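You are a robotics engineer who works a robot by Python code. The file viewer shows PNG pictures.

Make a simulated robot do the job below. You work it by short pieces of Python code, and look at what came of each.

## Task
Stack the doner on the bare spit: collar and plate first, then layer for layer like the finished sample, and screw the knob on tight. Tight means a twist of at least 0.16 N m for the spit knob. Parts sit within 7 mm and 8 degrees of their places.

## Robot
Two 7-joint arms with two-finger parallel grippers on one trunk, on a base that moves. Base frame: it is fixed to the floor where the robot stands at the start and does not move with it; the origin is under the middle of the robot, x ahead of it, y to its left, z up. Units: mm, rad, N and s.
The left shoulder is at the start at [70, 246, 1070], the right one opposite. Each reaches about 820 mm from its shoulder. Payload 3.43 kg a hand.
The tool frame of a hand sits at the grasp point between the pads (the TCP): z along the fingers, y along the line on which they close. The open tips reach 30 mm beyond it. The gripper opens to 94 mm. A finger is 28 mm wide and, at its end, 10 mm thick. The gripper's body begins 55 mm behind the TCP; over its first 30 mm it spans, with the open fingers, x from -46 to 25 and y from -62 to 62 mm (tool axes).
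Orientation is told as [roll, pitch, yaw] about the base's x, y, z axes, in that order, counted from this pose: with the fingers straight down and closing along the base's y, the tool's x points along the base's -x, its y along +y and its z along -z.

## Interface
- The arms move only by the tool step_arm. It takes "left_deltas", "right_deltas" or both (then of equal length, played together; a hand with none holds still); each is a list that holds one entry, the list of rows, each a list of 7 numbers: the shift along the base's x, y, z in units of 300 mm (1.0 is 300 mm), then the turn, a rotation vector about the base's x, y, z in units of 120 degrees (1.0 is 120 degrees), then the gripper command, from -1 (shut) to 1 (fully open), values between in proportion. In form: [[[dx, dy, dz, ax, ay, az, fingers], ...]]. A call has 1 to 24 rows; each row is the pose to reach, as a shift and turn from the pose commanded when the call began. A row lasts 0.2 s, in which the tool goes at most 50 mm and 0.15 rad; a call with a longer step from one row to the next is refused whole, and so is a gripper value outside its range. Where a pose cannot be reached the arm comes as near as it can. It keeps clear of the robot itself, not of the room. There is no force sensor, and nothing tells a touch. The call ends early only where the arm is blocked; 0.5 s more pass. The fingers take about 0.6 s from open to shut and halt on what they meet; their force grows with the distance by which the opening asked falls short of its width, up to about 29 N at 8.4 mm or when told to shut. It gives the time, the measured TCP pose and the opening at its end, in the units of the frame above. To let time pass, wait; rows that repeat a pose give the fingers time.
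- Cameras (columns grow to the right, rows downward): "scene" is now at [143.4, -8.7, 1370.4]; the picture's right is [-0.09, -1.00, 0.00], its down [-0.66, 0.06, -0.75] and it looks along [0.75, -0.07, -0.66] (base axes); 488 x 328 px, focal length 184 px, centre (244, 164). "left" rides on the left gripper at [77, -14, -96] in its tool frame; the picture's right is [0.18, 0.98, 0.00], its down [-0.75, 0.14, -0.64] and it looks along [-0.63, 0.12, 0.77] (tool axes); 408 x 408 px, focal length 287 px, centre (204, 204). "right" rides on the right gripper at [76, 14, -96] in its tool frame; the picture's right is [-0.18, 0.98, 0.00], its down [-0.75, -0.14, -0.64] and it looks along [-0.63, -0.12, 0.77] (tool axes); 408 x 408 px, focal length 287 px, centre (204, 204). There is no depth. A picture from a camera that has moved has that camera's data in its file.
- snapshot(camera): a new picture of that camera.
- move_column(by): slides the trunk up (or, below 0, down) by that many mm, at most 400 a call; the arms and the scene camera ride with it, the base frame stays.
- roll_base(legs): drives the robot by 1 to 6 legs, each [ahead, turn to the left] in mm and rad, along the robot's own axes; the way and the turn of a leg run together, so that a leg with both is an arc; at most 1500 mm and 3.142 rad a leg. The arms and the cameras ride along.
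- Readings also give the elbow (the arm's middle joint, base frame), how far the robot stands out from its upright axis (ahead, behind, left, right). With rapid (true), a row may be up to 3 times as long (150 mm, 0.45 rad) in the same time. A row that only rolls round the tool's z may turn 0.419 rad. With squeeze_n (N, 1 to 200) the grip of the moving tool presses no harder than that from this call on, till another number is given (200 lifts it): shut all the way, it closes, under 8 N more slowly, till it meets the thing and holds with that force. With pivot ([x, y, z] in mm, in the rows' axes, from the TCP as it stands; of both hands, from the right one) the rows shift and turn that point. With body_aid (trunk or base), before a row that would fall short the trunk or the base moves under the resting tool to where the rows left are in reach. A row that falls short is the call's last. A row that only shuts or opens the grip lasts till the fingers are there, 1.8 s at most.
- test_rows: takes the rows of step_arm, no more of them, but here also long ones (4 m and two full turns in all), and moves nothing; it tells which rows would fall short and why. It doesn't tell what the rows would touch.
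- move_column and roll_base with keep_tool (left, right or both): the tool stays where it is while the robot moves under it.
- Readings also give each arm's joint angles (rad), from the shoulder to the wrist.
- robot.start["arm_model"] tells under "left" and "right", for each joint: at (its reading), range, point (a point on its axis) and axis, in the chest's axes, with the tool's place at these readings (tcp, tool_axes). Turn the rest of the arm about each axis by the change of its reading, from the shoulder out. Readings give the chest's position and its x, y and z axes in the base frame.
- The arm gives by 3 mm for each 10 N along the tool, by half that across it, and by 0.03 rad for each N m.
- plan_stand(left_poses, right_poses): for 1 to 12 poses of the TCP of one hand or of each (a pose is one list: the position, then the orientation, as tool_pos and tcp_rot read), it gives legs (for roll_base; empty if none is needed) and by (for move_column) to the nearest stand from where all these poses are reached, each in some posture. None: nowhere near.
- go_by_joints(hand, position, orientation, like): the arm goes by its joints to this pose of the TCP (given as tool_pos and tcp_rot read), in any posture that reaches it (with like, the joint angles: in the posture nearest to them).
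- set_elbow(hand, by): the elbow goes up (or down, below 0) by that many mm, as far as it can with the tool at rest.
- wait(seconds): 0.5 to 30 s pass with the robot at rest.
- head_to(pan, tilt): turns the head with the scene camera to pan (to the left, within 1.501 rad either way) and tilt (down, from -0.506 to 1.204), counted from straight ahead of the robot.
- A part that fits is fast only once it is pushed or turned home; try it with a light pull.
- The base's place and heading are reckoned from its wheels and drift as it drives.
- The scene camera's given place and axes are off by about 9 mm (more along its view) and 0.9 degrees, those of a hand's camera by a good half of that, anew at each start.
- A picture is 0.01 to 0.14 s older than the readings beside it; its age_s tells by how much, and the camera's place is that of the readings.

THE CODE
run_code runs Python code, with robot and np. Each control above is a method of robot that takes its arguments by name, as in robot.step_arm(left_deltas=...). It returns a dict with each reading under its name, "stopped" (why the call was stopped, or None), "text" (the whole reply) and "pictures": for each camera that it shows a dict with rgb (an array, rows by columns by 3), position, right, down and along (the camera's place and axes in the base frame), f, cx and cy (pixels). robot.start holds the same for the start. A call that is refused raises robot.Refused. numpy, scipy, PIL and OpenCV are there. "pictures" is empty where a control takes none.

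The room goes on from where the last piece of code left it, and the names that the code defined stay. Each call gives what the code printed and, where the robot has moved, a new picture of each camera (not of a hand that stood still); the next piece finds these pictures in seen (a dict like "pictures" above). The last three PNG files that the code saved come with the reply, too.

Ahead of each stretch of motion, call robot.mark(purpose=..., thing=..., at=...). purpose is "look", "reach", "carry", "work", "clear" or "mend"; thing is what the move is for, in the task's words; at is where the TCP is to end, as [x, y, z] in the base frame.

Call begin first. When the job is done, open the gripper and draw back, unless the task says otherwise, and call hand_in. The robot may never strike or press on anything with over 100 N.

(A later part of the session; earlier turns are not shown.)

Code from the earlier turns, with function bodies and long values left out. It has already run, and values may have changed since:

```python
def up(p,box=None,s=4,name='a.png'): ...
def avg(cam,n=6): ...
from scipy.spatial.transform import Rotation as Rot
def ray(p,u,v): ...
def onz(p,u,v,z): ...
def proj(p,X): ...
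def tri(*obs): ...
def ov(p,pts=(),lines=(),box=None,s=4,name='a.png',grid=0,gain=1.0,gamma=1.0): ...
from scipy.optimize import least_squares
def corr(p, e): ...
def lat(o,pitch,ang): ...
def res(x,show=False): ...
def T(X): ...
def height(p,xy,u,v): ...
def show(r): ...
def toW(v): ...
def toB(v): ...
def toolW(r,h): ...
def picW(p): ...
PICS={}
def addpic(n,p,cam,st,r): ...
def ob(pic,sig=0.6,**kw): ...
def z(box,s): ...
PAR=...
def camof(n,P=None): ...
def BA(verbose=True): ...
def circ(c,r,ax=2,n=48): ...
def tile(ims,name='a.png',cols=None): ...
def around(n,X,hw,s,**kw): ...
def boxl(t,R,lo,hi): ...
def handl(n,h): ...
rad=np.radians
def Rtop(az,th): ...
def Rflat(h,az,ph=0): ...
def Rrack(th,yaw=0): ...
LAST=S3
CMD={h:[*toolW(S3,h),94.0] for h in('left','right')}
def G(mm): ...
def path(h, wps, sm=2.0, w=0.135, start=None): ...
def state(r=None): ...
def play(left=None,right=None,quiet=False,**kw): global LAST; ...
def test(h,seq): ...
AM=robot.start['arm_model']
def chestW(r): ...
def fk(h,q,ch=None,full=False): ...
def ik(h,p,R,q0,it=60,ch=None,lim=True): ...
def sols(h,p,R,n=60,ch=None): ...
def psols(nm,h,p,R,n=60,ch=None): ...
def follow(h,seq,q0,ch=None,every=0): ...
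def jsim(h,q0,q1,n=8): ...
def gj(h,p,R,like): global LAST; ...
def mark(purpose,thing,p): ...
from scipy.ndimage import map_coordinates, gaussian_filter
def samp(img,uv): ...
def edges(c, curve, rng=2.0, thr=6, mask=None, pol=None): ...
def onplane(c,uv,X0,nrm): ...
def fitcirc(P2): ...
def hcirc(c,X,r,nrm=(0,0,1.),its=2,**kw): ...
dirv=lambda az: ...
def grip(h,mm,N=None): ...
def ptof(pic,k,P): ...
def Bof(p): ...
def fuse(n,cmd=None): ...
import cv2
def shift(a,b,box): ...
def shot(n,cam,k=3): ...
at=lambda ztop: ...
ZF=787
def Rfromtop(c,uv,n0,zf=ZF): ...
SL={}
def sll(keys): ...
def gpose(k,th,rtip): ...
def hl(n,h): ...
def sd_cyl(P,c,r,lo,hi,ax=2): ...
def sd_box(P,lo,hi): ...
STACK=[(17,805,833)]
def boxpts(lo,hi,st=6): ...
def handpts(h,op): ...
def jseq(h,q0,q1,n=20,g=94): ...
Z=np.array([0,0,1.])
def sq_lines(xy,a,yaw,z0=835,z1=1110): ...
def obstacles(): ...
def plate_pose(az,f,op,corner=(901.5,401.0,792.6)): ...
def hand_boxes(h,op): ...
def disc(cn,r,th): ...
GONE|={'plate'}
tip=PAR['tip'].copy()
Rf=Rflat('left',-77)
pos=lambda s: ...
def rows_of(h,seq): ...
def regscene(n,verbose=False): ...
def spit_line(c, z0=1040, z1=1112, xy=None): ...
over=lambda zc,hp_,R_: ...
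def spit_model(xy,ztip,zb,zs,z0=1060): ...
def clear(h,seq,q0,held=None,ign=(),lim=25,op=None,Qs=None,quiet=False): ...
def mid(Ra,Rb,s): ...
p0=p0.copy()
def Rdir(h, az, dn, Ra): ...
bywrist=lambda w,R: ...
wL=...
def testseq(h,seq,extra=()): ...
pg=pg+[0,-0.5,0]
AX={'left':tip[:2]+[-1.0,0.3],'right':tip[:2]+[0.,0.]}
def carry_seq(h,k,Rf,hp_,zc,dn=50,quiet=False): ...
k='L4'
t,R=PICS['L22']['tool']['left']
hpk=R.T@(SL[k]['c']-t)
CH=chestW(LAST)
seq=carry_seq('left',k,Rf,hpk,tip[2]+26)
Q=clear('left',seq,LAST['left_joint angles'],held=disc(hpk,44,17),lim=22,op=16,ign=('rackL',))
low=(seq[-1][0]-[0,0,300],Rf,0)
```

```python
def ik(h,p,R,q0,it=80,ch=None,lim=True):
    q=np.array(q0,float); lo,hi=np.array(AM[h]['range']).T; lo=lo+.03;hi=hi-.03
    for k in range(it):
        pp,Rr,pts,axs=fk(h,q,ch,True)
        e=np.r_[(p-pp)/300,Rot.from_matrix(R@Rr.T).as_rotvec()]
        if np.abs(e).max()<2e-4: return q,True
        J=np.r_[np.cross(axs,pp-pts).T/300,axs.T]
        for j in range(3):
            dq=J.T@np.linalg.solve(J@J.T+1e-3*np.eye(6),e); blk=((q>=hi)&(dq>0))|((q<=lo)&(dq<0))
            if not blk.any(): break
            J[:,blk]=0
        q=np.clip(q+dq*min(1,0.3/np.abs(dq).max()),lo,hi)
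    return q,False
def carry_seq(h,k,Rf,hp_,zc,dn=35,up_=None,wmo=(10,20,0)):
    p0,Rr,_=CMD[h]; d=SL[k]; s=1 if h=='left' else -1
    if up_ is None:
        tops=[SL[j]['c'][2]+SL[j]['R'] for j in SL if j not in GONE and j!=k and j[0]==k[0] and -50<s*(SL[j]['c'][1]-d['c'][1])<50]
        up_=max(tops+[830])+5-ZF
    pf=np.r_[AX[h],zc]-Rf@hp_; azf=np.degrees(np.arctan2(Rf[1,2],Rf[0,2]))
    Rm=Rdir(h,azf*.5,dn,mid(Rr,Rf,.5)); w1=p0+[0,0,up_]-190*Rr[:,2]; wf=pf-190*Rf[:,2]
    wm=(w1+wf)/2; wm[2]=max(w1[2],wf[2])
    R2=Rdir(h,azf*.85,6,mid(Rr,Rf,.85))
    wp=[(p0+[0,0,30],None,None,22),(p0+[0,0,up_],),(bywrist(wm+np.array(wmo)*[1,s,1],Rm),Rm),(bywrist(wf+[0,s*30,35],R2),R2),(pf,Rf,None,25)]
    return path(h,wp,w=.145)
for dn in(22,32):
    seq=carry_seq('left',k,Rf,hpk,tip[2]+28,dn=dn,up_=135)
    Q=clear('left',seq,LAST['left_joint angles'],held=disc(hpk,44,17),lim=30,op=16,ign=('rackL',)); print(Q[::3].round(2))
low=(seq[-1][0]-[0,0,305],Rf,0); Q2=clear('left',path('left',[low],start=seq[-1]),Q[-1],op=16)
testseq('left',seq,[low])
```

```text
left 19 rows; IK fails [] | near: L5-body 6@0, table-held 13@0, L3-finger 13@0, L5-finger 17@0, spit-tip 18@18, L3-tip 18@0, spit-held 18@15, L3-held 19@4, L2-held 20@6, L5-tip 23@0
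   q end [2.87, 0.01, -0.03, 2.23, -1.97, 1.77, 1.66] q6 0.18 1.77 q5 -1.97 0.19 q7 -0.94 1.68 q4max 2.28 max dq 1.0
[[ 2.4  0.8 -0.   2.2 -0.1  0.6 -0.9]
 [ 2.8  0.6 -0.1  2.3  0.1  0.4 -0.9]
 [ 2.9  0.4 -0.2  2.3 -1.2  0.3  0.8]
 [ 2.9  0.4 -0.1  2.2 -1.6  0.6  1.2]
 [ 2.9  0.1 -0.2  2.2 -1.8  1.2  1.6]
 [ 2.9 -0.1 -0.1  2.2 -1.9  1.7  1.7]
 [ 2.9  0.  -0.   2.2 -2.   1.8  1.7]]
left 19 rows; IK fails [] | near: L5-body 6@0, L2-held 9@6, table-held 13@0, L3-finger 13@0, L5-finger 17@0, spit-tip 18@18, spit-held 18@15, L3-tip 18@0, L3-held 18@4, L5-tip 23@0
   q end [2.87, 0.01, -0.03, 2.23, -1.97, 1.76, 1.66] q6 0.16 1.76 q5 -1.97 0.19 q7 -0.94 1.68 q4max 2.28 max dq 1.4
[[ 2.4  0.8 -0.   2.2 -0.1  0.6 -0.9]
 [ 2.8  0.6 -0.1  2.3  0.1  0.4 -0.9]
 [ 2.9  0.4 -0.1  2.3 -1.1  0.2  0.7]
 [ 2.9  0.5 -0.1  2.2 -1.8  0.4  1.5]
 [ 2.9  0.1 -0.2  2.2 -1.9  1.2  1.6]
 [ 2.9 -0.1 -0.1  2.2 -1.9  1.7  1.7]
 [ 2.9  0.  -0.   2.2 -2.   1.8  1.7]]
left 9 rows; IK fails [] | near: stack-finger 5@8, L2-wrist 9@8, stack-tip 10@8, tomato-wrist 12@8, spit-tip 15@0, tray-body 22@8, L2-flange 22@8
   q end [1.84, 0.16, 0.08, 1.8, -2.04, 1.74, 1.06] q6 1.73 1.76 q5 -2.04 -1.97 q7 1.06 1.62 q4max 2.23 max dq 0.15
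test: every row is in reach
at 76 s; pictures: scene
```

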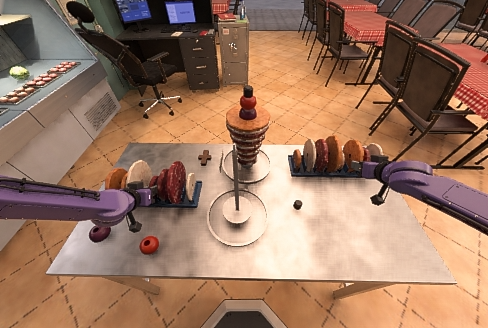

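```python
def carry_seq(h,k,Rf,hp_,zc,up_=70,t1=6,t2=24,w2=(0,0,120),dn=10):
    p0,Rr,_=CMD[h]; s=1 if h=='left' else -1; Ry=lambda a:Rot.from_euler('y',-rad(a)).as_matrix()
    pf=np.r_[AX[h],zc]-Rf@hp_; azf=np.degrees(np.arctan2(Rf[1,2],Rf[0,2]))
    w0=p0-190*Rr[:,2]; wf=pf-190*Rf[:,2]; Rq=Ry(t2)@Rr; Rq=mid(Rq,Rf,.12)
    Rm=Rdir(h,azf*.55,dn,mid(Rq,Rf,.55)); wq=w0+w2; wm=(wq+wf)/2+[0,s*15,0]; wm[2]=wf[2]+25
    R2=Rdir(h,azf*.88,2,mid(Rq,Rf,.88))
    wp=[(p0+[0,0,30],None,None,22),(p0+[0,0,up_],Ry(t1)@Rr),(bywrist(wq,Rq),Rq),(bywrist(wm,Rm),Rm),(bywrist(wf+[0,s*22,18],R2),R2),(pf,Rf,None,25)]
    return path(h,wp,w=.145)
for t2,w2 in[(24,(5,0,110)),(30,(10,0,100))]:
    seq=carry_seq('left',k,Rf,hpk,tip[2]+28,t2=t2,w2=w2)
    Q=clear('left',seq,LAST['left_joint angles'],held=disc(hpk,44,17),lim=30,op=16,ign=('rackL',)); print(Q[::3].round(2))
low=(seq[-1][0]-[0,0,305],Rf,0); Q2=clear('left',path('left',[low],start=seq[-1]),Q[-1],op=16)
testseq('left',seq,[low])
```

```text
left 19 rows; IK fails [] | near: L5-body 6@0, table-held 13@0, L3-finger 13@0, L3-held 14@3, L3-tip 16@2, L5-finger 17@0, spit-tip 18@18, spit-held 19@15, L5-tip 23@0
   q end [2.87, 0.03, -0.02, 2.23, -1.97, 1.73, 1.67] q6 0.38 1.73 q5 -1.97 -0.12 q7 -0.94 1.67 q4max 2.28 max dq 1.01
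[[ 2.4  0.8 -0.   2.2 -0.1  0.6 -0.9]
 [ 2.7  0.8 -0.1  2.3 -0.2  0.6 -0.9]
 [ 2.9  0.9 -0.1  2.3 -0.3  0.4 -0.5]
 [ 2.9  0.1 -0.2  2.2 -1.4  1.   1.1]
 [ 2.9 -0.1 -0.2  2.2 -1.6  1.4  1.4]
 [ 2.9 -0.  -0.1  2.2 -1.9  1.6  1.6]
 [ 2.9  0.  -0.   2.2 -2.   1.7  1.7]]
left 19 rows; IK fails [] | near: L5-body 6@0, table-held 13@0, L3-finger 13@0, L3-held 15@3, L3-tip 16@2, L5-finger 17@0, spit-tip 18@18, spit-held 19@15, L5-tip 23@0
   q end [2.56, 1.05, 0.57, 2.23, 1.03, -0.65, -0.48] q6 -0.65 0.63 q5 -0.3 1.03 q7 -1.11 -0.48 q4max 2.27 max dq 0.46
[[ 2.4  0.8 -0.   2.2 -0.1  0.6 -0.9]
 [ 2.7  0.8 -0.1  2.3 -0.2  0.6 -0.9]
 [ 2.9  1.   0.   2.2 -0.2  0.5 -0.8]
 [ 2.9  1.2  0.2  2.2  0.5  0.1 -1.1]
 [ 2.9  1.2  0.3  2.2  0.7 -0.2 -0.8]
 [ 2.7  1.1  0.5  2.2  0.9 -0.5 -0.6]
 [ 2.6  1.1  0.6  2.2  1.  -0.7 -0.5]]
left 9 rows; IK fails [] | near: stack-finger 5@8, L2-wrist 9@8, stack-tip 10@8, tomato-wrist 12@8, spit-tip 15@0, tray-body 22@8, L2-flange 22@8
   q end [1.54, 0.8, 0.71, 1.8, 1.25, -1.01, -1.11] q6 -1.01 -0.65 q5 1.04 1.25 q7 -1.11 -0.52 q4max 2.23 max dq 0.15
test: every row is in reach
at 76 s; pictures: scene
```

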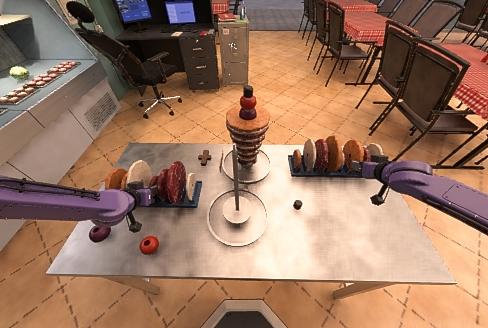

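```python
mark('carry','smallest red slice',np.r_[AX['left'],tip[2]+28]-Rf@hpk)
r=robot.move_column(by=100,keep_tool='right'); LAST=r; print(r['stopped'])
dz=r['chest position'][2]-CH[0][2]; print(dz); CMD['left'][0]=CMD['left'][0]+[0,0,100]; state(r); CH=chestW(r)
def carry2(h,Rf,hp_,zc,up_,dn=30,wmo=(10,20,0)):
    p0,Rr,_=CMD[h]; s=1 if h=='left' else -1
    pf=np.r_[AX[h],zc]-Rf@hp_; azf=np.degrees(np.arctan2(Rf[1,2],Rf[0,2]))
    Rm=Rdir(h,azf*.5,dn,mid(Rr,Rf,.5)); w1=p0+[0,0,up_]-190*Rr[:,2]; wf=pf-190*Rf[:,2]
    wm=(w1+wf)/2; wm[2]=max(w1[2],wf[2])
    R2=Rdir(h,azf*.85,6,mid(Rr,Rf,.85))
    return path(h,[(p0+[0,0,up_],),(bywrist(wm+np.array(wmo)*[1,s,1],Rm),Rm),(bywrist(wf+[0,s*30,35],R2),R2),(pf,Rf,None,25)],w=.145)
for dn in(15,22,30):
    seq=carry2('left',Rf,hpk,tip[2]+28,40,dn=dn)
    Q=clear('left',seq,LAST['left_joint angles'],held=disc(hpk,44,17),lim=30,op=16); print(Q[::3].round(2))
```

```text
None
101.40000000000009
  left tcp [684.3 565.1 966.8] err [-1.3  0.2 -0.5] [-0.003, 0.002, 0.003] open 15.4 q [2.396, 0.768, -0.003, 2.15, -0.171, 0.635, -0.941] elbow [ 408.4  672.8 1383.7]
  right tcp [ 751.1 -186.5  936.2] err [ 0.1  1.4 -0.4] [0.001, 0.003, 0.001] open 22.1 q [1.751, 1.347, 0.803, 1.829, -2.709, -0.51, 1.597] elbow [ 350.  -301.4 1244.9]
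  t 78.6 chest z 1251.0
left 17 rows; IK fails [] | near: spit-tip 18@16, spit-held 19@13, L3-held 22@1, L5-tip 23@0, L2-held 27@3
   q end [1.61, 1.23, 1.28, 2.19, 0.47, -0.51, -0.4] q6 -0.51 0.61 q5 -0.21 0.47 q7 -0.94 -0.31 q4max 2.21 max dq 0.28
[[ 2.4  0.8 -0.   2.2 -0.1  0.6 -0.9]
 [ 2.6  0.9 -0.   2.2 -0.1  0.4 -0.8]
 [ 2.5  1.2  0.3  2.2 -0.1  0.2 -0.7]
 [ 2.   1.4  0.9  2.2 -0.1 -0.  -0.4]
 [ 1.8  1.3  1.1  2.2  0.2 -0.3 -0.3]
 [ 1.6  1.2  1.3  2.2  0.5 -0.5 -0.4]]
left 16 rows; IK fails [] | near: spit-tip 18@15, spit-held 18@12, L3-held 21@1, L2-held 22@3, L5-tip 23@0
   q end [1.8, 1.2, 1.07, 2.19, 0.64, -0.54, -0.52] q6 -0.54 0.61 q5 -0.14 0.64 q7 -0.94 -0.45 q4max 2.21 max dq 0.17
[[ 2.4  0.8 -0.   2.2 -0.1  0.6 -0.9]
 [ 2.6  0.9  0.   2.2 -0.1  0.4 -0.8]
 [ 2.5  1.2  0.3  2.2 -0.1  0.2 -0.7]
 [ 2.2  1.3  0.7  2.2  0.1 -0.1 -0.5]
 [ 2.   1.3  1.   2.2  0.5 -0.4 -0.5]
 [ 1.8  1.2  1.1  2.2  0.6 -0.5 -0.5]]
left 16 rows; IK fails [] | near: L2-held 14@3, spit-tip 18@15, spit-held 18@12, L3-held 21@1, L5-tip 23@0
   q end [1.89, 1.18, 0.97, 2.19, 0.73, -0.57, -0.58] q6 -0.57 0.61 q5 -0.14 0.73 q7 -0.94 -0.5 q4max 2.21 max dq 0.15
[[ 2.4  0.8 -0.   2.2 -0.1  0.6 -0.9]
 [ 2.6  0.9  0.   2.2 -0.   0.3 -0.8]
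 [ 2.5  1.1  0.2  2.2  0.1  0.1 -0.7]
 [ 2.4  1.2  0.5  2.2  0.2 -0.2 -0.5]
 [ 2.1  1.3  0.9  2.2  0.6 -0.4 -0.6]
 [ 1.9  1.2  1.   2.2  0.7 -0.6 -0.6]]
at 79 s; pictures: scene, left
```

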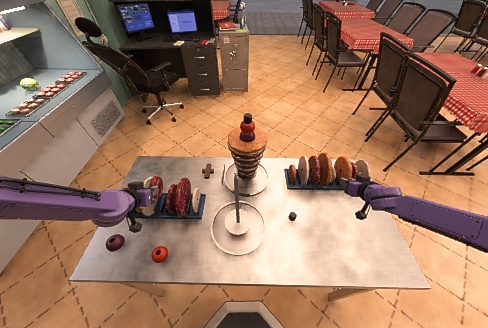

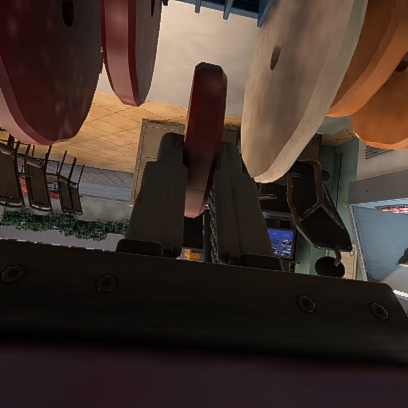

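```python
shot('A23','scene',8)
seq=carry2('left',Rf,hpk,tip[2]+28,40,dn=25)
Q=clear('left',seq,LAST['left_joint angles'],held=disc(hpk,44,17),lim=30,op=16)
if testseq('left',seq,[(seq[-1][0]-[0,0,305],Rf,0)]):
    r=play(left=seq)
    shot('L24','left',3);shot('A24','scene',8)
    t,R=PICS['L24']['tool']['left']; X=t+R@hpk
    tile([around('A23',tip,24,14,pts=[tip],grid=5),around('A24',X,24,14,pts=[X+[0,0,8.5]],gamma=.6,grid=5),around('A23',PAR['tomh'],24,14,pts=[PAR['tomh']],grid=5),ov(camof('L24'),[tip,X],[circ(X+[0,0,8.5],43)],box=(130,60,330,260),s=3.3,name=None,gamma=.7,grid=10)],cols=2)
```

```text
left 16 rows; IK fails [] | near: spit-tip 18@15, spit-held 18@12, L2-held 19@3, L3-held 21@1, L5-tip 23@0
   q end [1.84, 1.19, 1.03, 2.19, 0.68, -0.55, -0.55] q6 -0.55 0.61 q5 -0.14 0.68 q7 -0.94 -0.48 q4max 2.21 max dq 0.13
test: every row is in reach
  left tcp [ 621.2  302.5 1169.3] err [ 1.8  1.8 -1.2] [0.0, 0.003, 0.003] open 15.4 q [1.845, 1.196, 1.016, 2.19, 0.684, -0.557, -0.552] elbow [ 372.9  730.8 1271.5]
  right tcp [ 752.2 -186.5  937.2] err [1.2 1.4 0.6] [0.001, 0.002, 0.001] open 22.1 q [1.752, 1.347, 0.803, 1.829, -2.707, -0.51, 1.595] elbow [ 349.1 -298.1 1245.1]
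  t 82.2 chest z 1251.1
at 82 s; pictures: scene, left, a.png
```

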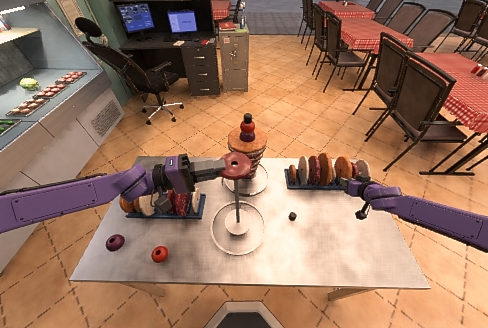

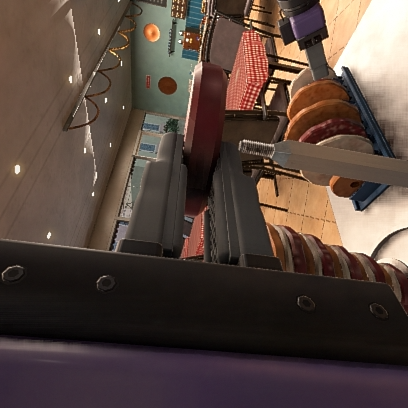

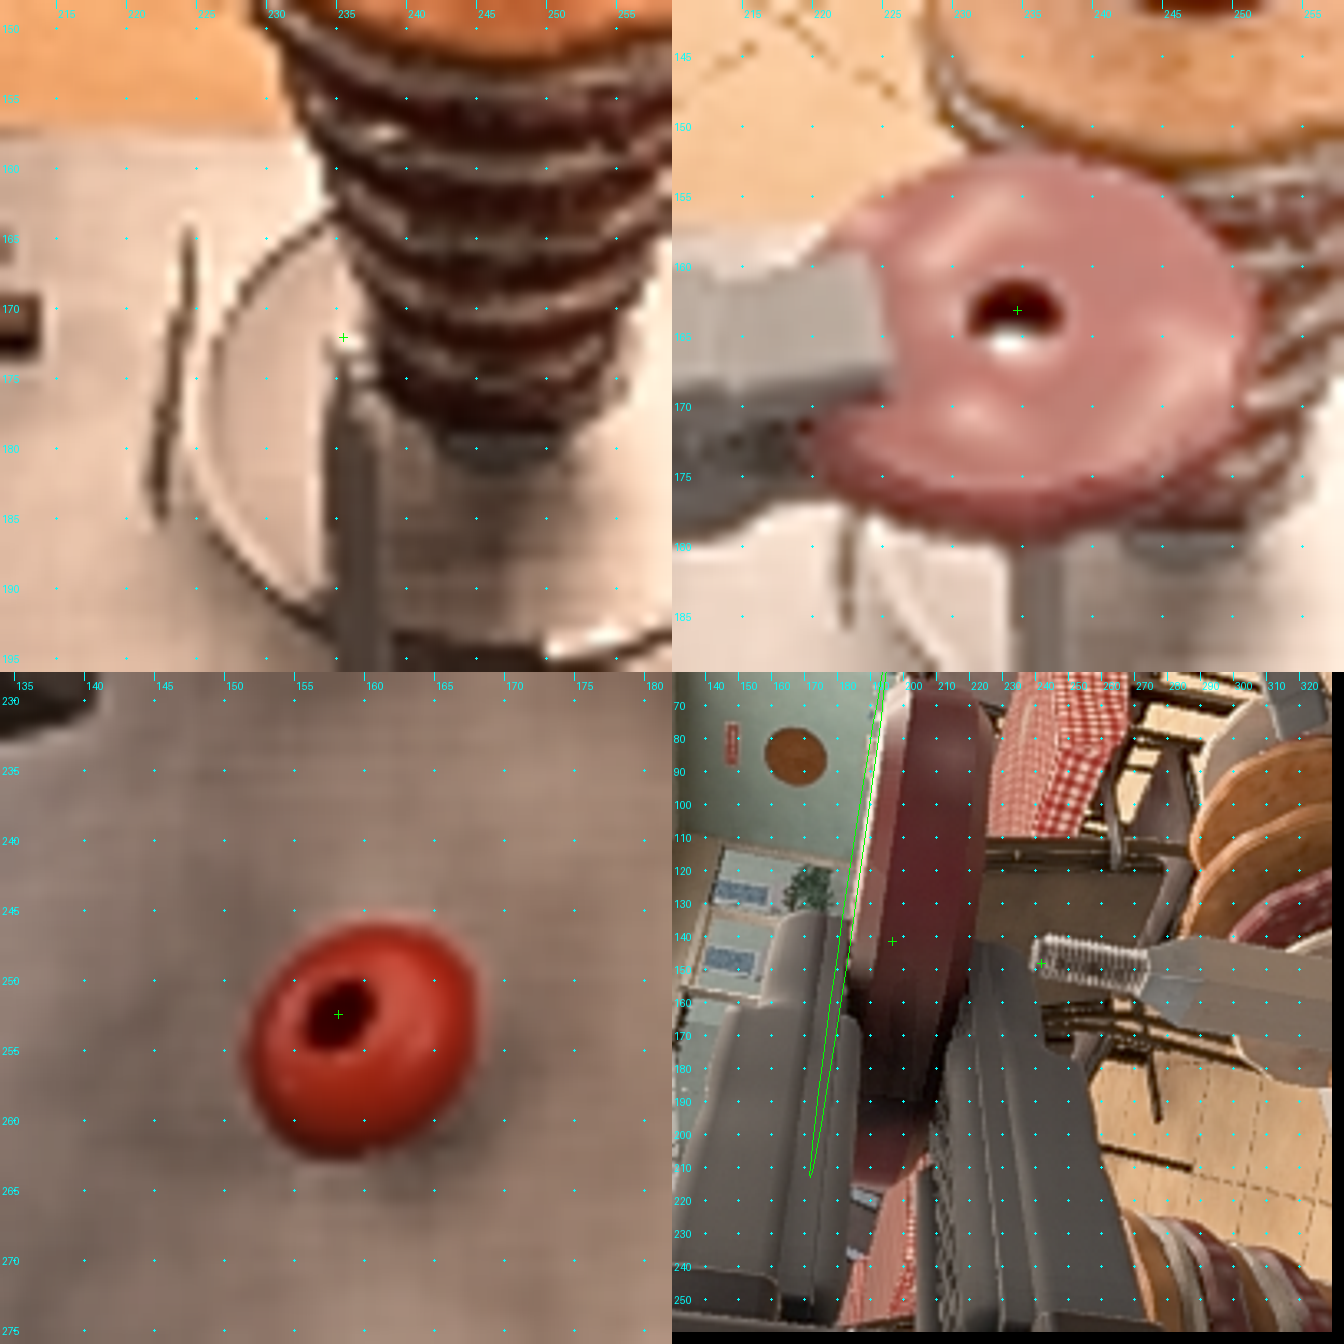

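```python
tile([around('A23',PAR[k],12,18,pts=[PAR[k]],grid=5,gamma=g) for k,g in[('tip',1.6),('onh',.7),('knobc',.7),('stop',.7),('tfl',1),('rfl',.7),('tfr',1),('lbr',.7),('tomh',.7)]],cols=3)
print(spit_line(camof('A23'),960,1080))
```

```text
(np.float64(-0.2772097903977258), np.float64(-0.6205504620102683), array([-0.1,  1. ,  0. ]))
at 82 s; pictures: a.png
```

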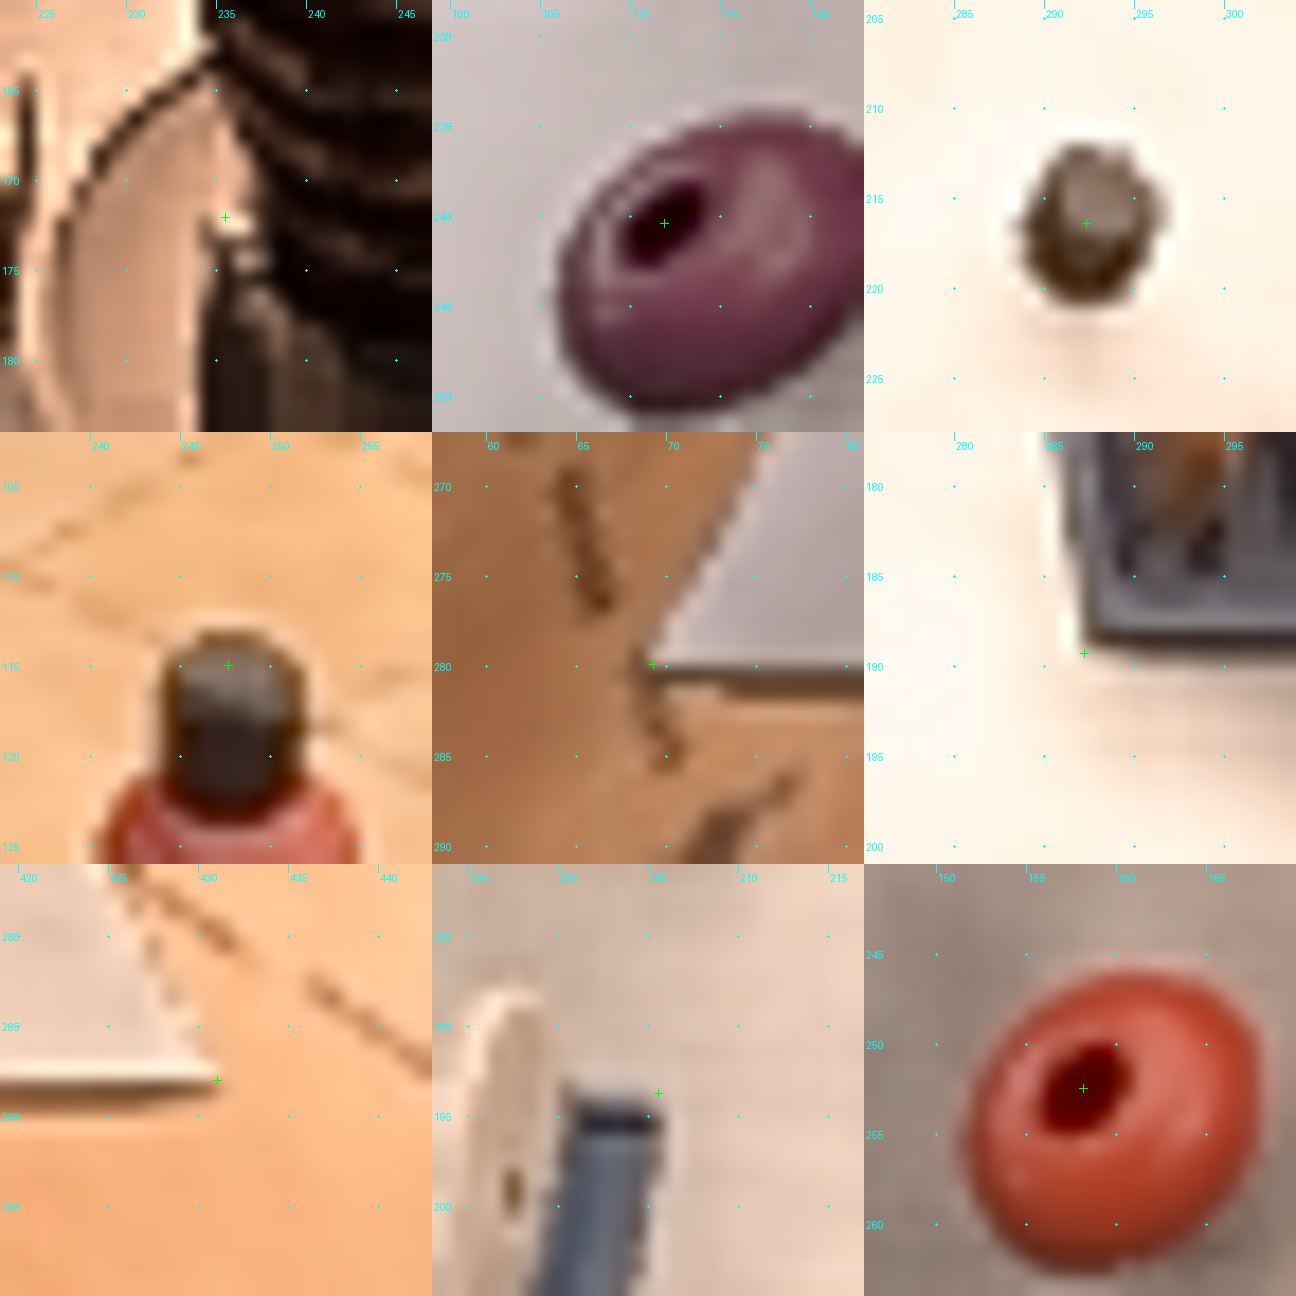

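```python
REF='A23'
PATCH=[((238,108,258,132),1120),((210,232,232,258),790),((244,236,268,258),790),((60,268,100,290),780),((400,275,440,295),780),((186,35,250,92),400),((300,10,400,70),400),((196,160,220,184),795),((100,230,172,266),800),((283,208,302,225),795),((20,40,100,100),900)]
def regscene(n,verbose=False):
    d=PICS[n]; ref=camof(REF); hpf=lambda im:np.float32(np.log(im.mean(2)+20)-gaussian_filter(np.log(im.mean(2)+20),3)); a=hpf(PICS[REF]['p']['rgb']); b=hpf(d['p']['rgb']); ob_=[]
    for box,zz in PATCH:
        M=np.eye(2,3,dtype=np.float32)
        try: cc,M=cv2.findTransformECC(a[box[1]:box[3],box[0]:box[2]].copy(),b[box[1]:box[3],box[0]:box[2]].copy(),M,cv2.MOTION_TRANSLATION,(3,50,1e-6),None,3)
        except cv2.error: continue
        if cc>0.9:
            uv=np.array([box[0]+box[2],box[1]+box[3]])/2; ob_.append((onz(ref,*uv,zz),uv+M[:,2]))
            if verbose: print('  ',box,round(cc,3),np.round(M[:,2].astype(float),2).tolist())
    e0=np.stack([ref['right'],ref['down'],ref['along']])@(d['p']['position']-PICS[REF]['p']['position'])
    f=lambda e:np.r_[np.concatenate([(proj(corr(ref,e),X)-uv)/.08 for X,uv in ob_]),(e[:3]-e0)/1.0,e[3:]/0.0008]
    e=least_squares(f,np.r_[e0,0,0,0],loss='soft_l1',x_scale=[1,1,1,1e-3,1e-3,1e-3]).x
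    c=corr(ref,e); c['rgb']=d['p']['rgb']
    print('  reg',len(ob_),c['position']-ref['position'])
    return c
def holefit(c,X,r=9,srch=7):
    # contrast of the disc inside against the face round it, best place on a grid, then the edge
    a=np.linspace(0,2*np.pi,32,endpoint=False); U=np.c_[np.cos(a),np.sin(a),0*a]; best=(-1,None)
    for dx in np.arange(-srch,srch+.1,.5):
        for dy in np.arange(-srch,srch+.1,.5):
            Y=X+[dx,dy,0]; o=samp(c['rgb'],proj(c,Y+U*(r+1.7))); i=samp(c['rgb'],proj(c,Y+U*(r-1.7))); f=np.median(o,0)
            sc=np.mean(np.sqrt(np.linalg.norm(i-f,axis=1)+4))-np.mean(np.sqrt(np.linalg.norm(o-f,axis=1)+4))
            if sc>best[0]: best=(sc,Y)
    Y=best[1]; e=edges(c,circ(Y,r,2,48)[:-1],rng=1.1,thr=8); P=onplane(c,np.array([u for i,u in e]),Y,Z)[:,:2]
    so=least_squares(lambda x_:np.r_[np.linalg.norm(P-x_[:2],axis=1)-x_[2],(x_[2]-r)*2],np.r_[Y[:2],r],loss='soft_l1',f_scale=.4)
    print('  hole grid',(Y-tip)[:2],'edge',so.x[:2]-tip[:2],'r %.1f n %d score %.1f'%(so.x[2],len(e),best[0]))
    return np.r_[so.x[:2],X[2]]
DZ={'left':-1.5,'right':0.0}
cs_=regscene('A24',True); t,R=PICS['L24']['tool']['left']; X=t+R@hpk+[0,0,8.3+DZ['left']]
H=holefit(cs_,X); print(H-tip,'hand err',t-CMD['left'][0],'in hand',R.T@(H-t)); print(spit_line(cs_,960,1060),spit_line(camof('L24')))
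tile([around(cs_,H,9,36,lines=[circ(H,9)],gamma=.8)])
```

```text
(238, 108, 258, 132) 1.0 [-0.03, 0.02]
   (210, 232, 232, 258) 0.974 [0.1, 0.15]
   (244, 236, 268, 258) 0.992 [-0.14, 0.13]
   (60, 268, 100, 290) 0.999 [0.01, 0.01]
   (400, 275, 440, 295) 1.0 [0.03, 0.0]
   (186, 35, 250, 92) 0.985 [-0.02, 0.0]
   (300, 10, 400, 70) 0.995 [0.01, -0.02]
   (100, 230, 172, 266) 0.931 [-0.01, -0.0]
   (283, 208, 302, 225) 1.0 [-0.01, 0.01]
   (20, 40, 100, 100) 0.996 [-0.01, -0.02]
  reg 10 [ 0.2 -0.1  0.1]
  hole grid [0.5 1.4] edge [0.6 1.5] r 8.3 n 36 score 6.4
[ 0.6  1.5 34. ] hand err [ 0.9  0.6 -0.7] in hand [-1.5 -6.8 52.9]
(np.float64(-0.3201657073913855), np.float64(-0.7102032205799622), array([-0.1,  1. ,  0. ])) (np.float64(-1.2054825871918697), np.float64(0.08761675847145356), array([ 0.8,  0.6, -0. ]))
at 82 s; pictures: a.png
```

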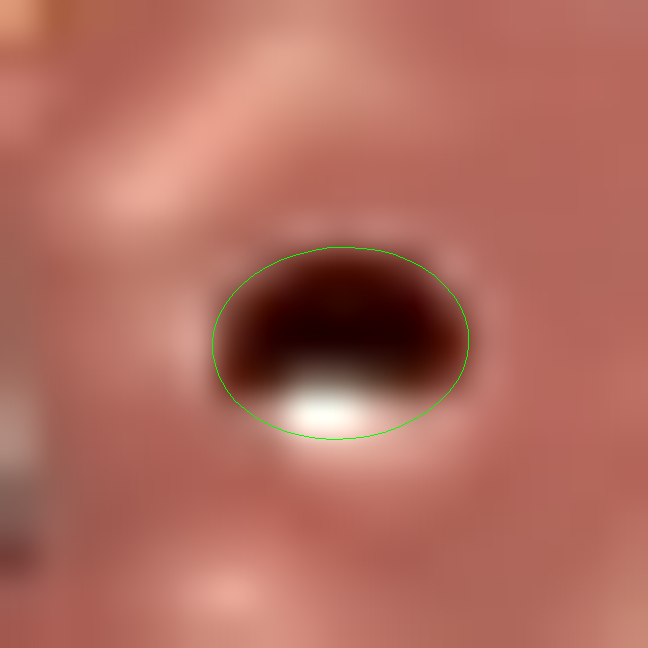

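```python
def lower(h,hp_,dxy,th,ztop,az,tilt=3,op=None,run=True):
    p,R,_=CMD[h]; c0=p+R@hp_; xy=c0[:2]+dxy; Rt=Rflat(h,az,tilt); at_=lambda z_,R_:np.r_[xy,z_]-R_@hp_
    zr=ztop-DZ[h]+th/2+4+15.5+1-hp_[2]*np.sin(rad(tilt))*.9
    z1=tip[2]-DZ[h]+th/2+6; z2=1112.5-DZ[h]-th/2-4
    wp=[(at_(z1,R),None,None,10),(at_(z2,R),None,None,12)]
    if zr+45<z2: wp+=[(at_(zr+35,Rt),Rt,None,32)]
    wp+=[(at_(zr,Rt),Rt,None,14)]
    seq=path(h,wp); clear(h,seq,LAST[h+'_joint angles'],lim=14,op=th); print('release mid z',round(zr,1))
    if run: play(**{h:seq})
    return seq
mark('carry','smallest red slice',np.r_[AX['left'],866]-Rf@hpk)
lower('left',hpk,np.array([0,-1.5]),16.5,837,-77)
shot('L25','left',2)
t,R=PICS['L25']['tool']['left']; c=camof('L25'); print(spit_line(c,900,960))
ov(c,[t+R@hpk],[circ(np.r_[tip[:2],838.5],52)],box=(100,40,340,280),s=4,name='a.png',gamma=.7,grid=10)
```

```text
left 17 rows; IK fails [] | near: stack-finger 6@16, L2-wrist 9@16, stack-tip 10@16, spit-tip 13@16
   q end [1.08, 0.76, 1.07, 1.49, 0.92, -0.96, -1.0] q6 -0.96 -0.56 q5 0.69 0.92 q7 -1.0 -0.56 q4max 2.19 max dq 0.09
release mid z 864.7
  left tcp [619.9 300.4 867.2] err [ 0.5  1.3 -0.3] [0.003, -0.004, -0.003] open 15.4 q [1.08, 0.764, 1.068, 1.494, 0.911, -0.967, -0.995] elbow [ 435.9  657.1 1131.6]
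  right tcp [ 752.1 -186.6  937.2] err [1.1 1.3 0.6] [0.001, 0.002, 0.001] open 22.1 q [1.752, 1.347, 0.803, 1.829, -2.705, -0.51, 1.595] elbow [ 349.1 -298.1 1245.1]
  t 86.1 chest z 1251.1
(np.float64(-0.9166163289831452), np.float64(-0.12876773857944213), array([ 0.8,  0.6, -0. ]))
at 86 s; pictures: scene, left, a.png
```

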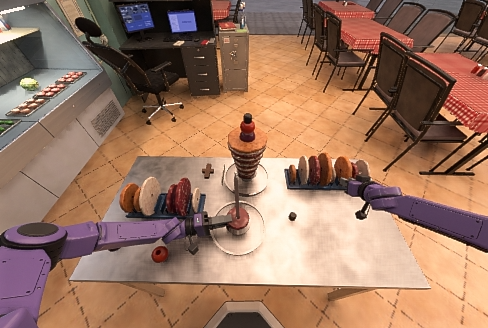

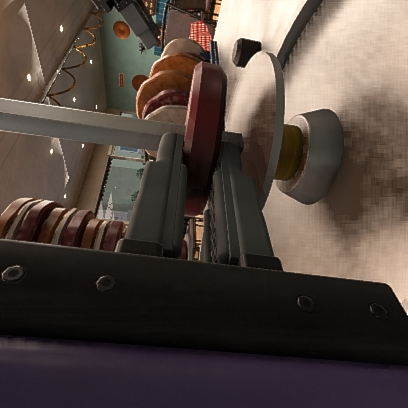

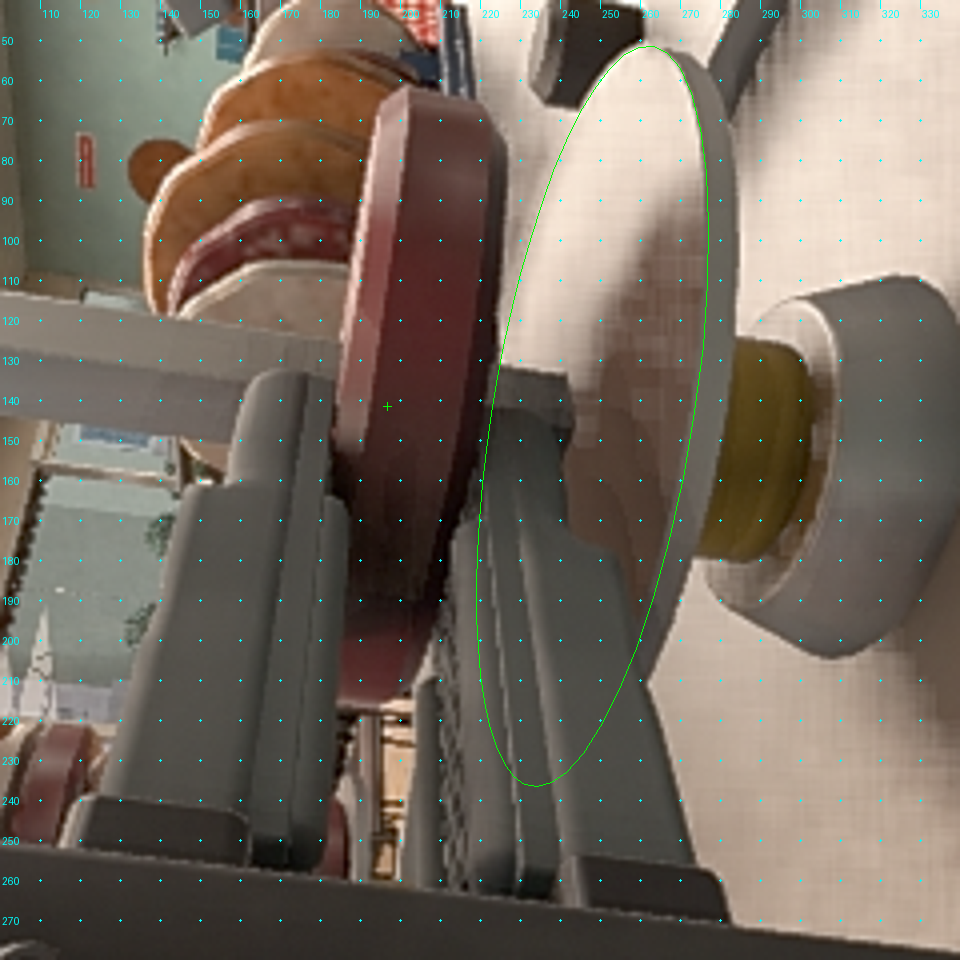

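```python
def leave_seq(h,az,th,back,k,theta,rtip,pre_up=70,dn=55,op2=None,tilt2=10,wmo=(0,0,0)):
    p0,R0_,_=CMD[h]; s=1 if h=='left' else -1; op=th+8; d=SL[k]; op2=op2 or d['th']+13
    pg,Rr=gpose(k,theta,rtip); pp=pg+[0,0,pre_up]
    tops=max([SL[j]['c'][2]+SL[j]['R'] for j in SL if j not in GONE and j[0]==k[0] and s*(SL[j]['c'][1]-d['c'][1])<30])
    Rb=Rflat(h,az,tilt2); R1=Rflat(h,az,24); p1=p0-back*dirv(az)
    pa=pg.copy(); pa[2]=max(pp[2],tops+55); Rm=Rdir(h,az*.5,dn,mid(R1,Rr,.5))
    p2=p1-18*dirv(az)+[0,0,45]; pm=(p2+pa)/2+np.array(wmo)*[1,s,1]; pm[2]=max(p2[2],pa[2])+15
    wp=[(p0-(back-12)*dirv(az),None,op,9),(p1,Rb,op,12),(p2,R1,op,35),(pm,Rm,op2),(pa,Rr,op2)]
    if pa[2]>pp[2]+1: wp.append((pp,Rr,op2,25))
    return path(h,wp,w=.145,start=(p0,R0_,op)),pg,Rr
CH=chestW(LAST); STACK.append((44,837,853.5))
for theta,dn in[(25,50),(25,60),(15,60)]:
    seq,pg,Rr=leave_seq('left',-77,16.5,32,'L1',theta,24,dn=dn,wmo=(0,20,20))
    Q=clear('left',seq,LAST['left_joint angles'],lim=22,ign=('stack',)); print(Q[::3].round(2))
    clear('left',path('left',[(pg,)],start=seq[-1]),Q[-1],lim=14,ign=('L1',))
```

```text
left 16 rows; IK fails [] | near: L2-wrist 10@0, L2-finger 14@15, L2-tip 15@15, tomato-wrist 15@2, spit-tip 15@0, L2-lug 22@4
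   q end [2.34, -0.02, 0.13, 1.98, 0.93, 0.15, -0.96] q6 -0.98 0.32 q5 0.39 0.93 q7 -1.0 -0.88 q4max 2.18 max dq 0.23
[[ 1.1  0.8  1.1  1.5  0.9 -1.  -1. ]
 [ 1.2  0.8  1.   1.6  0.8 -0.9 -1. ]
 [ 1.7  1.   0.7  2.   0.5 -0.3 -0.9]
 [ 2.1  0.9  0.4  2.1  0.4  0.1 -0.9]
 [ 2.3  0.5  0.3  2.1  0.6  0.3 -1. ]
 [ 2.3 -0.   0.1  2.   0.9  0.1 -1. ]]
left 4 rows; IK fails [] | near: L2-body 6@3, L2-finger 10@3
   q end [2.09, 0.12, 0.21, 1.86, 0.71, 0.34, -0.98] q6 0.18 0.34 q5 0.71 0.9 q7 -0.99 -0.97 q4max 1.97 max dq 0.09
left 16 rows; IK fails [] | near: L2-wrist 10@0, L2-finger 14@15, L2-tip 15@15, tomato-wrist 15@2, spit-tip 15@0, L2-lug 21@4
   q end [2.35, -0.08, 0.1, 1.98, 0.66, 0.1, -0.63] q6 -0.98 0.13 q5 0.43 0.91 q7 -1.0 -0.63 q4max 2.13 max dq 0.2
[[ 1.1  0.8  1.1  1.5  0.9 -1.  -1. ]
 [ 1.2  0.8  1.   1.6  0.8 -0.9 -1. ]
 [ 1.7  1.   0.7  1.9  0.5 -0.4 -0.8]
 [ 2.2  0.8  0.3  2.1  0.4 -0.  -0.7]
 [ 2.4  0.3  0.2  2.1  0.6  0.1 -0.7]
 [ 2.4 -0.1  0.1  2.   0.7  0.1 -0.6]]
left 4 rows; IK fails [] | near: L2-body 6@3, L2-finger 10@3
   q end [2.11, 0.01, 0.14, 1.86, 0.54, 0.26, -0.68] q6 0.13 0.26 q5 0.54 0.64 q7 -0.68 -0.64 q4max 1.97 max dq 0.09
left 16 rows; IK fails [] | near: L2-wrist 10@0, L2-tip 15@15, tomato-wrist 15@2, spit-tip 15@0, L2-finger 16@15, L2-lug 21@4
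   q end [2.33, -0.27, -0.03, 1.83, 0.73, -0.32, -0.36] q6 -0.98 0.07 q5 0.43 0.91 q7 -1.0 -0.36 q4max 2.12 max dq 0.24
[[ 1.1  0.8  1.1  1.5  0.9 -1.  -1. ]
 [ 1.2  0.8  1.   1.6  0.8 -0.9 -1. ]
 [ 1.7  1.   0.7  1.9  0.5 -0.4 -0.8]
 [ 2.2  0.7  0.3  2.1  0.4 -0.  -0.7]
 [ 2.4  0.2  0.1  2.   0.6 -0.  -0.6]
 [ 2.3 -0.3 -0.   1.8  0.7 -0.3 -0.4]]
left 4 rows; IK fails [] | near: L2-body 4@3, L2-finger 10@3
   q end [2.12, -0.22, -0.02, 1.73, 0.71, -0.17, -0.44] q6 -0.3 -0.17 q5 0.71 0.73 q7 -0.44 -0.37 q4max 1.82 max dq 0.08
at 86 s; pictures: none, as the robot has not moved
```

```python
NEXT={}
def leave(h,az,th,back,k,theta,rtip,thing,nxt,**kw):
    seq,pg,Rr=leave_seq(h,az,th,back,k,theta,rtip,**kw); NEXT[h]=(k,pg,Rr)
    Q=clear(h,seq,LAST[h+'_joint angles'],lim=16,ign=('stack',))
    worst=min([v[0] for v in clear.best.values()]+[99]); assert worst>3 and not clear.bad
    assert testseq(h,seq,[(pg,Rr,30)])
    p0,R0_,_=CMD[h]; mark('clear',thing,p0-back*dirv(az))
    play(**{h:[(p0,R0_,th+8)]},quiet=True,squeeze_n=200)
    # one flowing move: out from under the slice, then on to the next one
    return play(**{h:seq})
r=leave('left',-77,16.5,32,'L1',28,24,'smallest red slice','white slice',dn=45,wmo=(0,20,20))
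shot('A26','scene',4); shot('L26','left',2)
tile([ov(camof('A26'),lines=[circ(np.r_[tip[:2],853.5],43)],box=(195,170,285,260),s=8,name=None),ov(camof('L26'),lines=sll(['L1','L2']),box=(40,0,368,290),s=2.3,name=None,gamma=.75)])
```

```text
left 16 rows; IK fails [] | near: L2-wrist 10@0, L2-finger 14@15, L2-tip 15@15, spit-tip 15@0, tomato-wrist 15@2
   q end [2.28, 0.26, 0.28, 2.01, 0.88, 0.44, -1.29] q6 -0.98 0.46 q5 0.35 0.91 q7 -1.29 -0.91 q4max 2.19 max dq 0.2
test: every row is in reach
  left tcp [697.3 427.9 956.2] err [ 0.2  0.7 -1. ] [0.002, -0.002, 0.001] open 23.5 q [2.258, 0.344, 0.332, 2.023, 0.888, 0.52, -1.401] elbow [ 476.6  559.8 1405. ]
  right tcp [ 752.1 -186.6  937.4] err [1.1 1.3 0.8] [0.001, 0.001, 0.001] open 22.1 q [1.758, 1.349, 0.801, 1.833, -2.7, -0.511, 1.588] elbow [ 347.4 -301.3 1243.2]
  t 90.6 chest z 1249.7
at 91 s; pictures: scene, left, a.png
```

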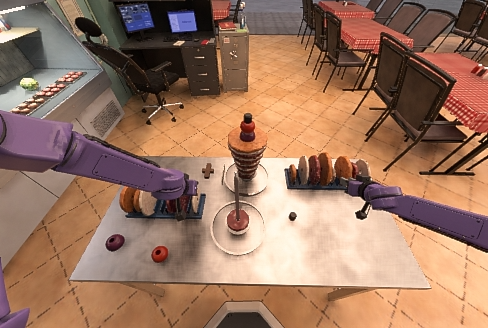

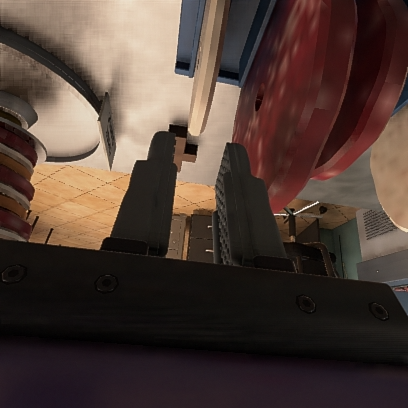

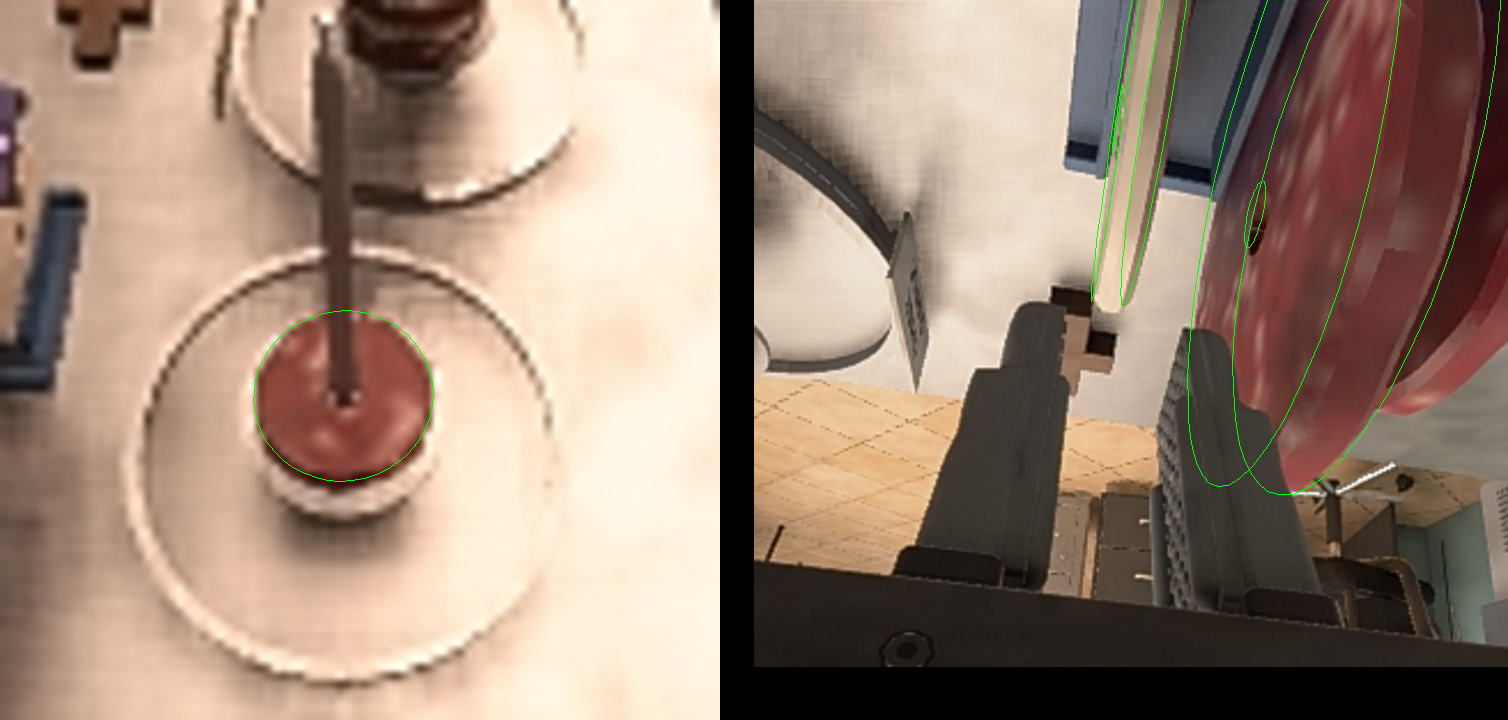

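```python
tile([ov(camof('L25'),box=(0,185,135,255),s=10,name=None,gamma=.7),ov(camof('L24'),box=(260,210,395,290),s=10,name=None,gamma=.7)],cols=1)
ov(camof('L26'),box=(0,80,130,250),s=6,name='b.png',gamma=.7)
ov(camof('L17'),box=(245,220,380,290),s=10,name='c.png',gamma=.7)
```

```text
at 91 s; pictures: a.png, b.png, c.png
```

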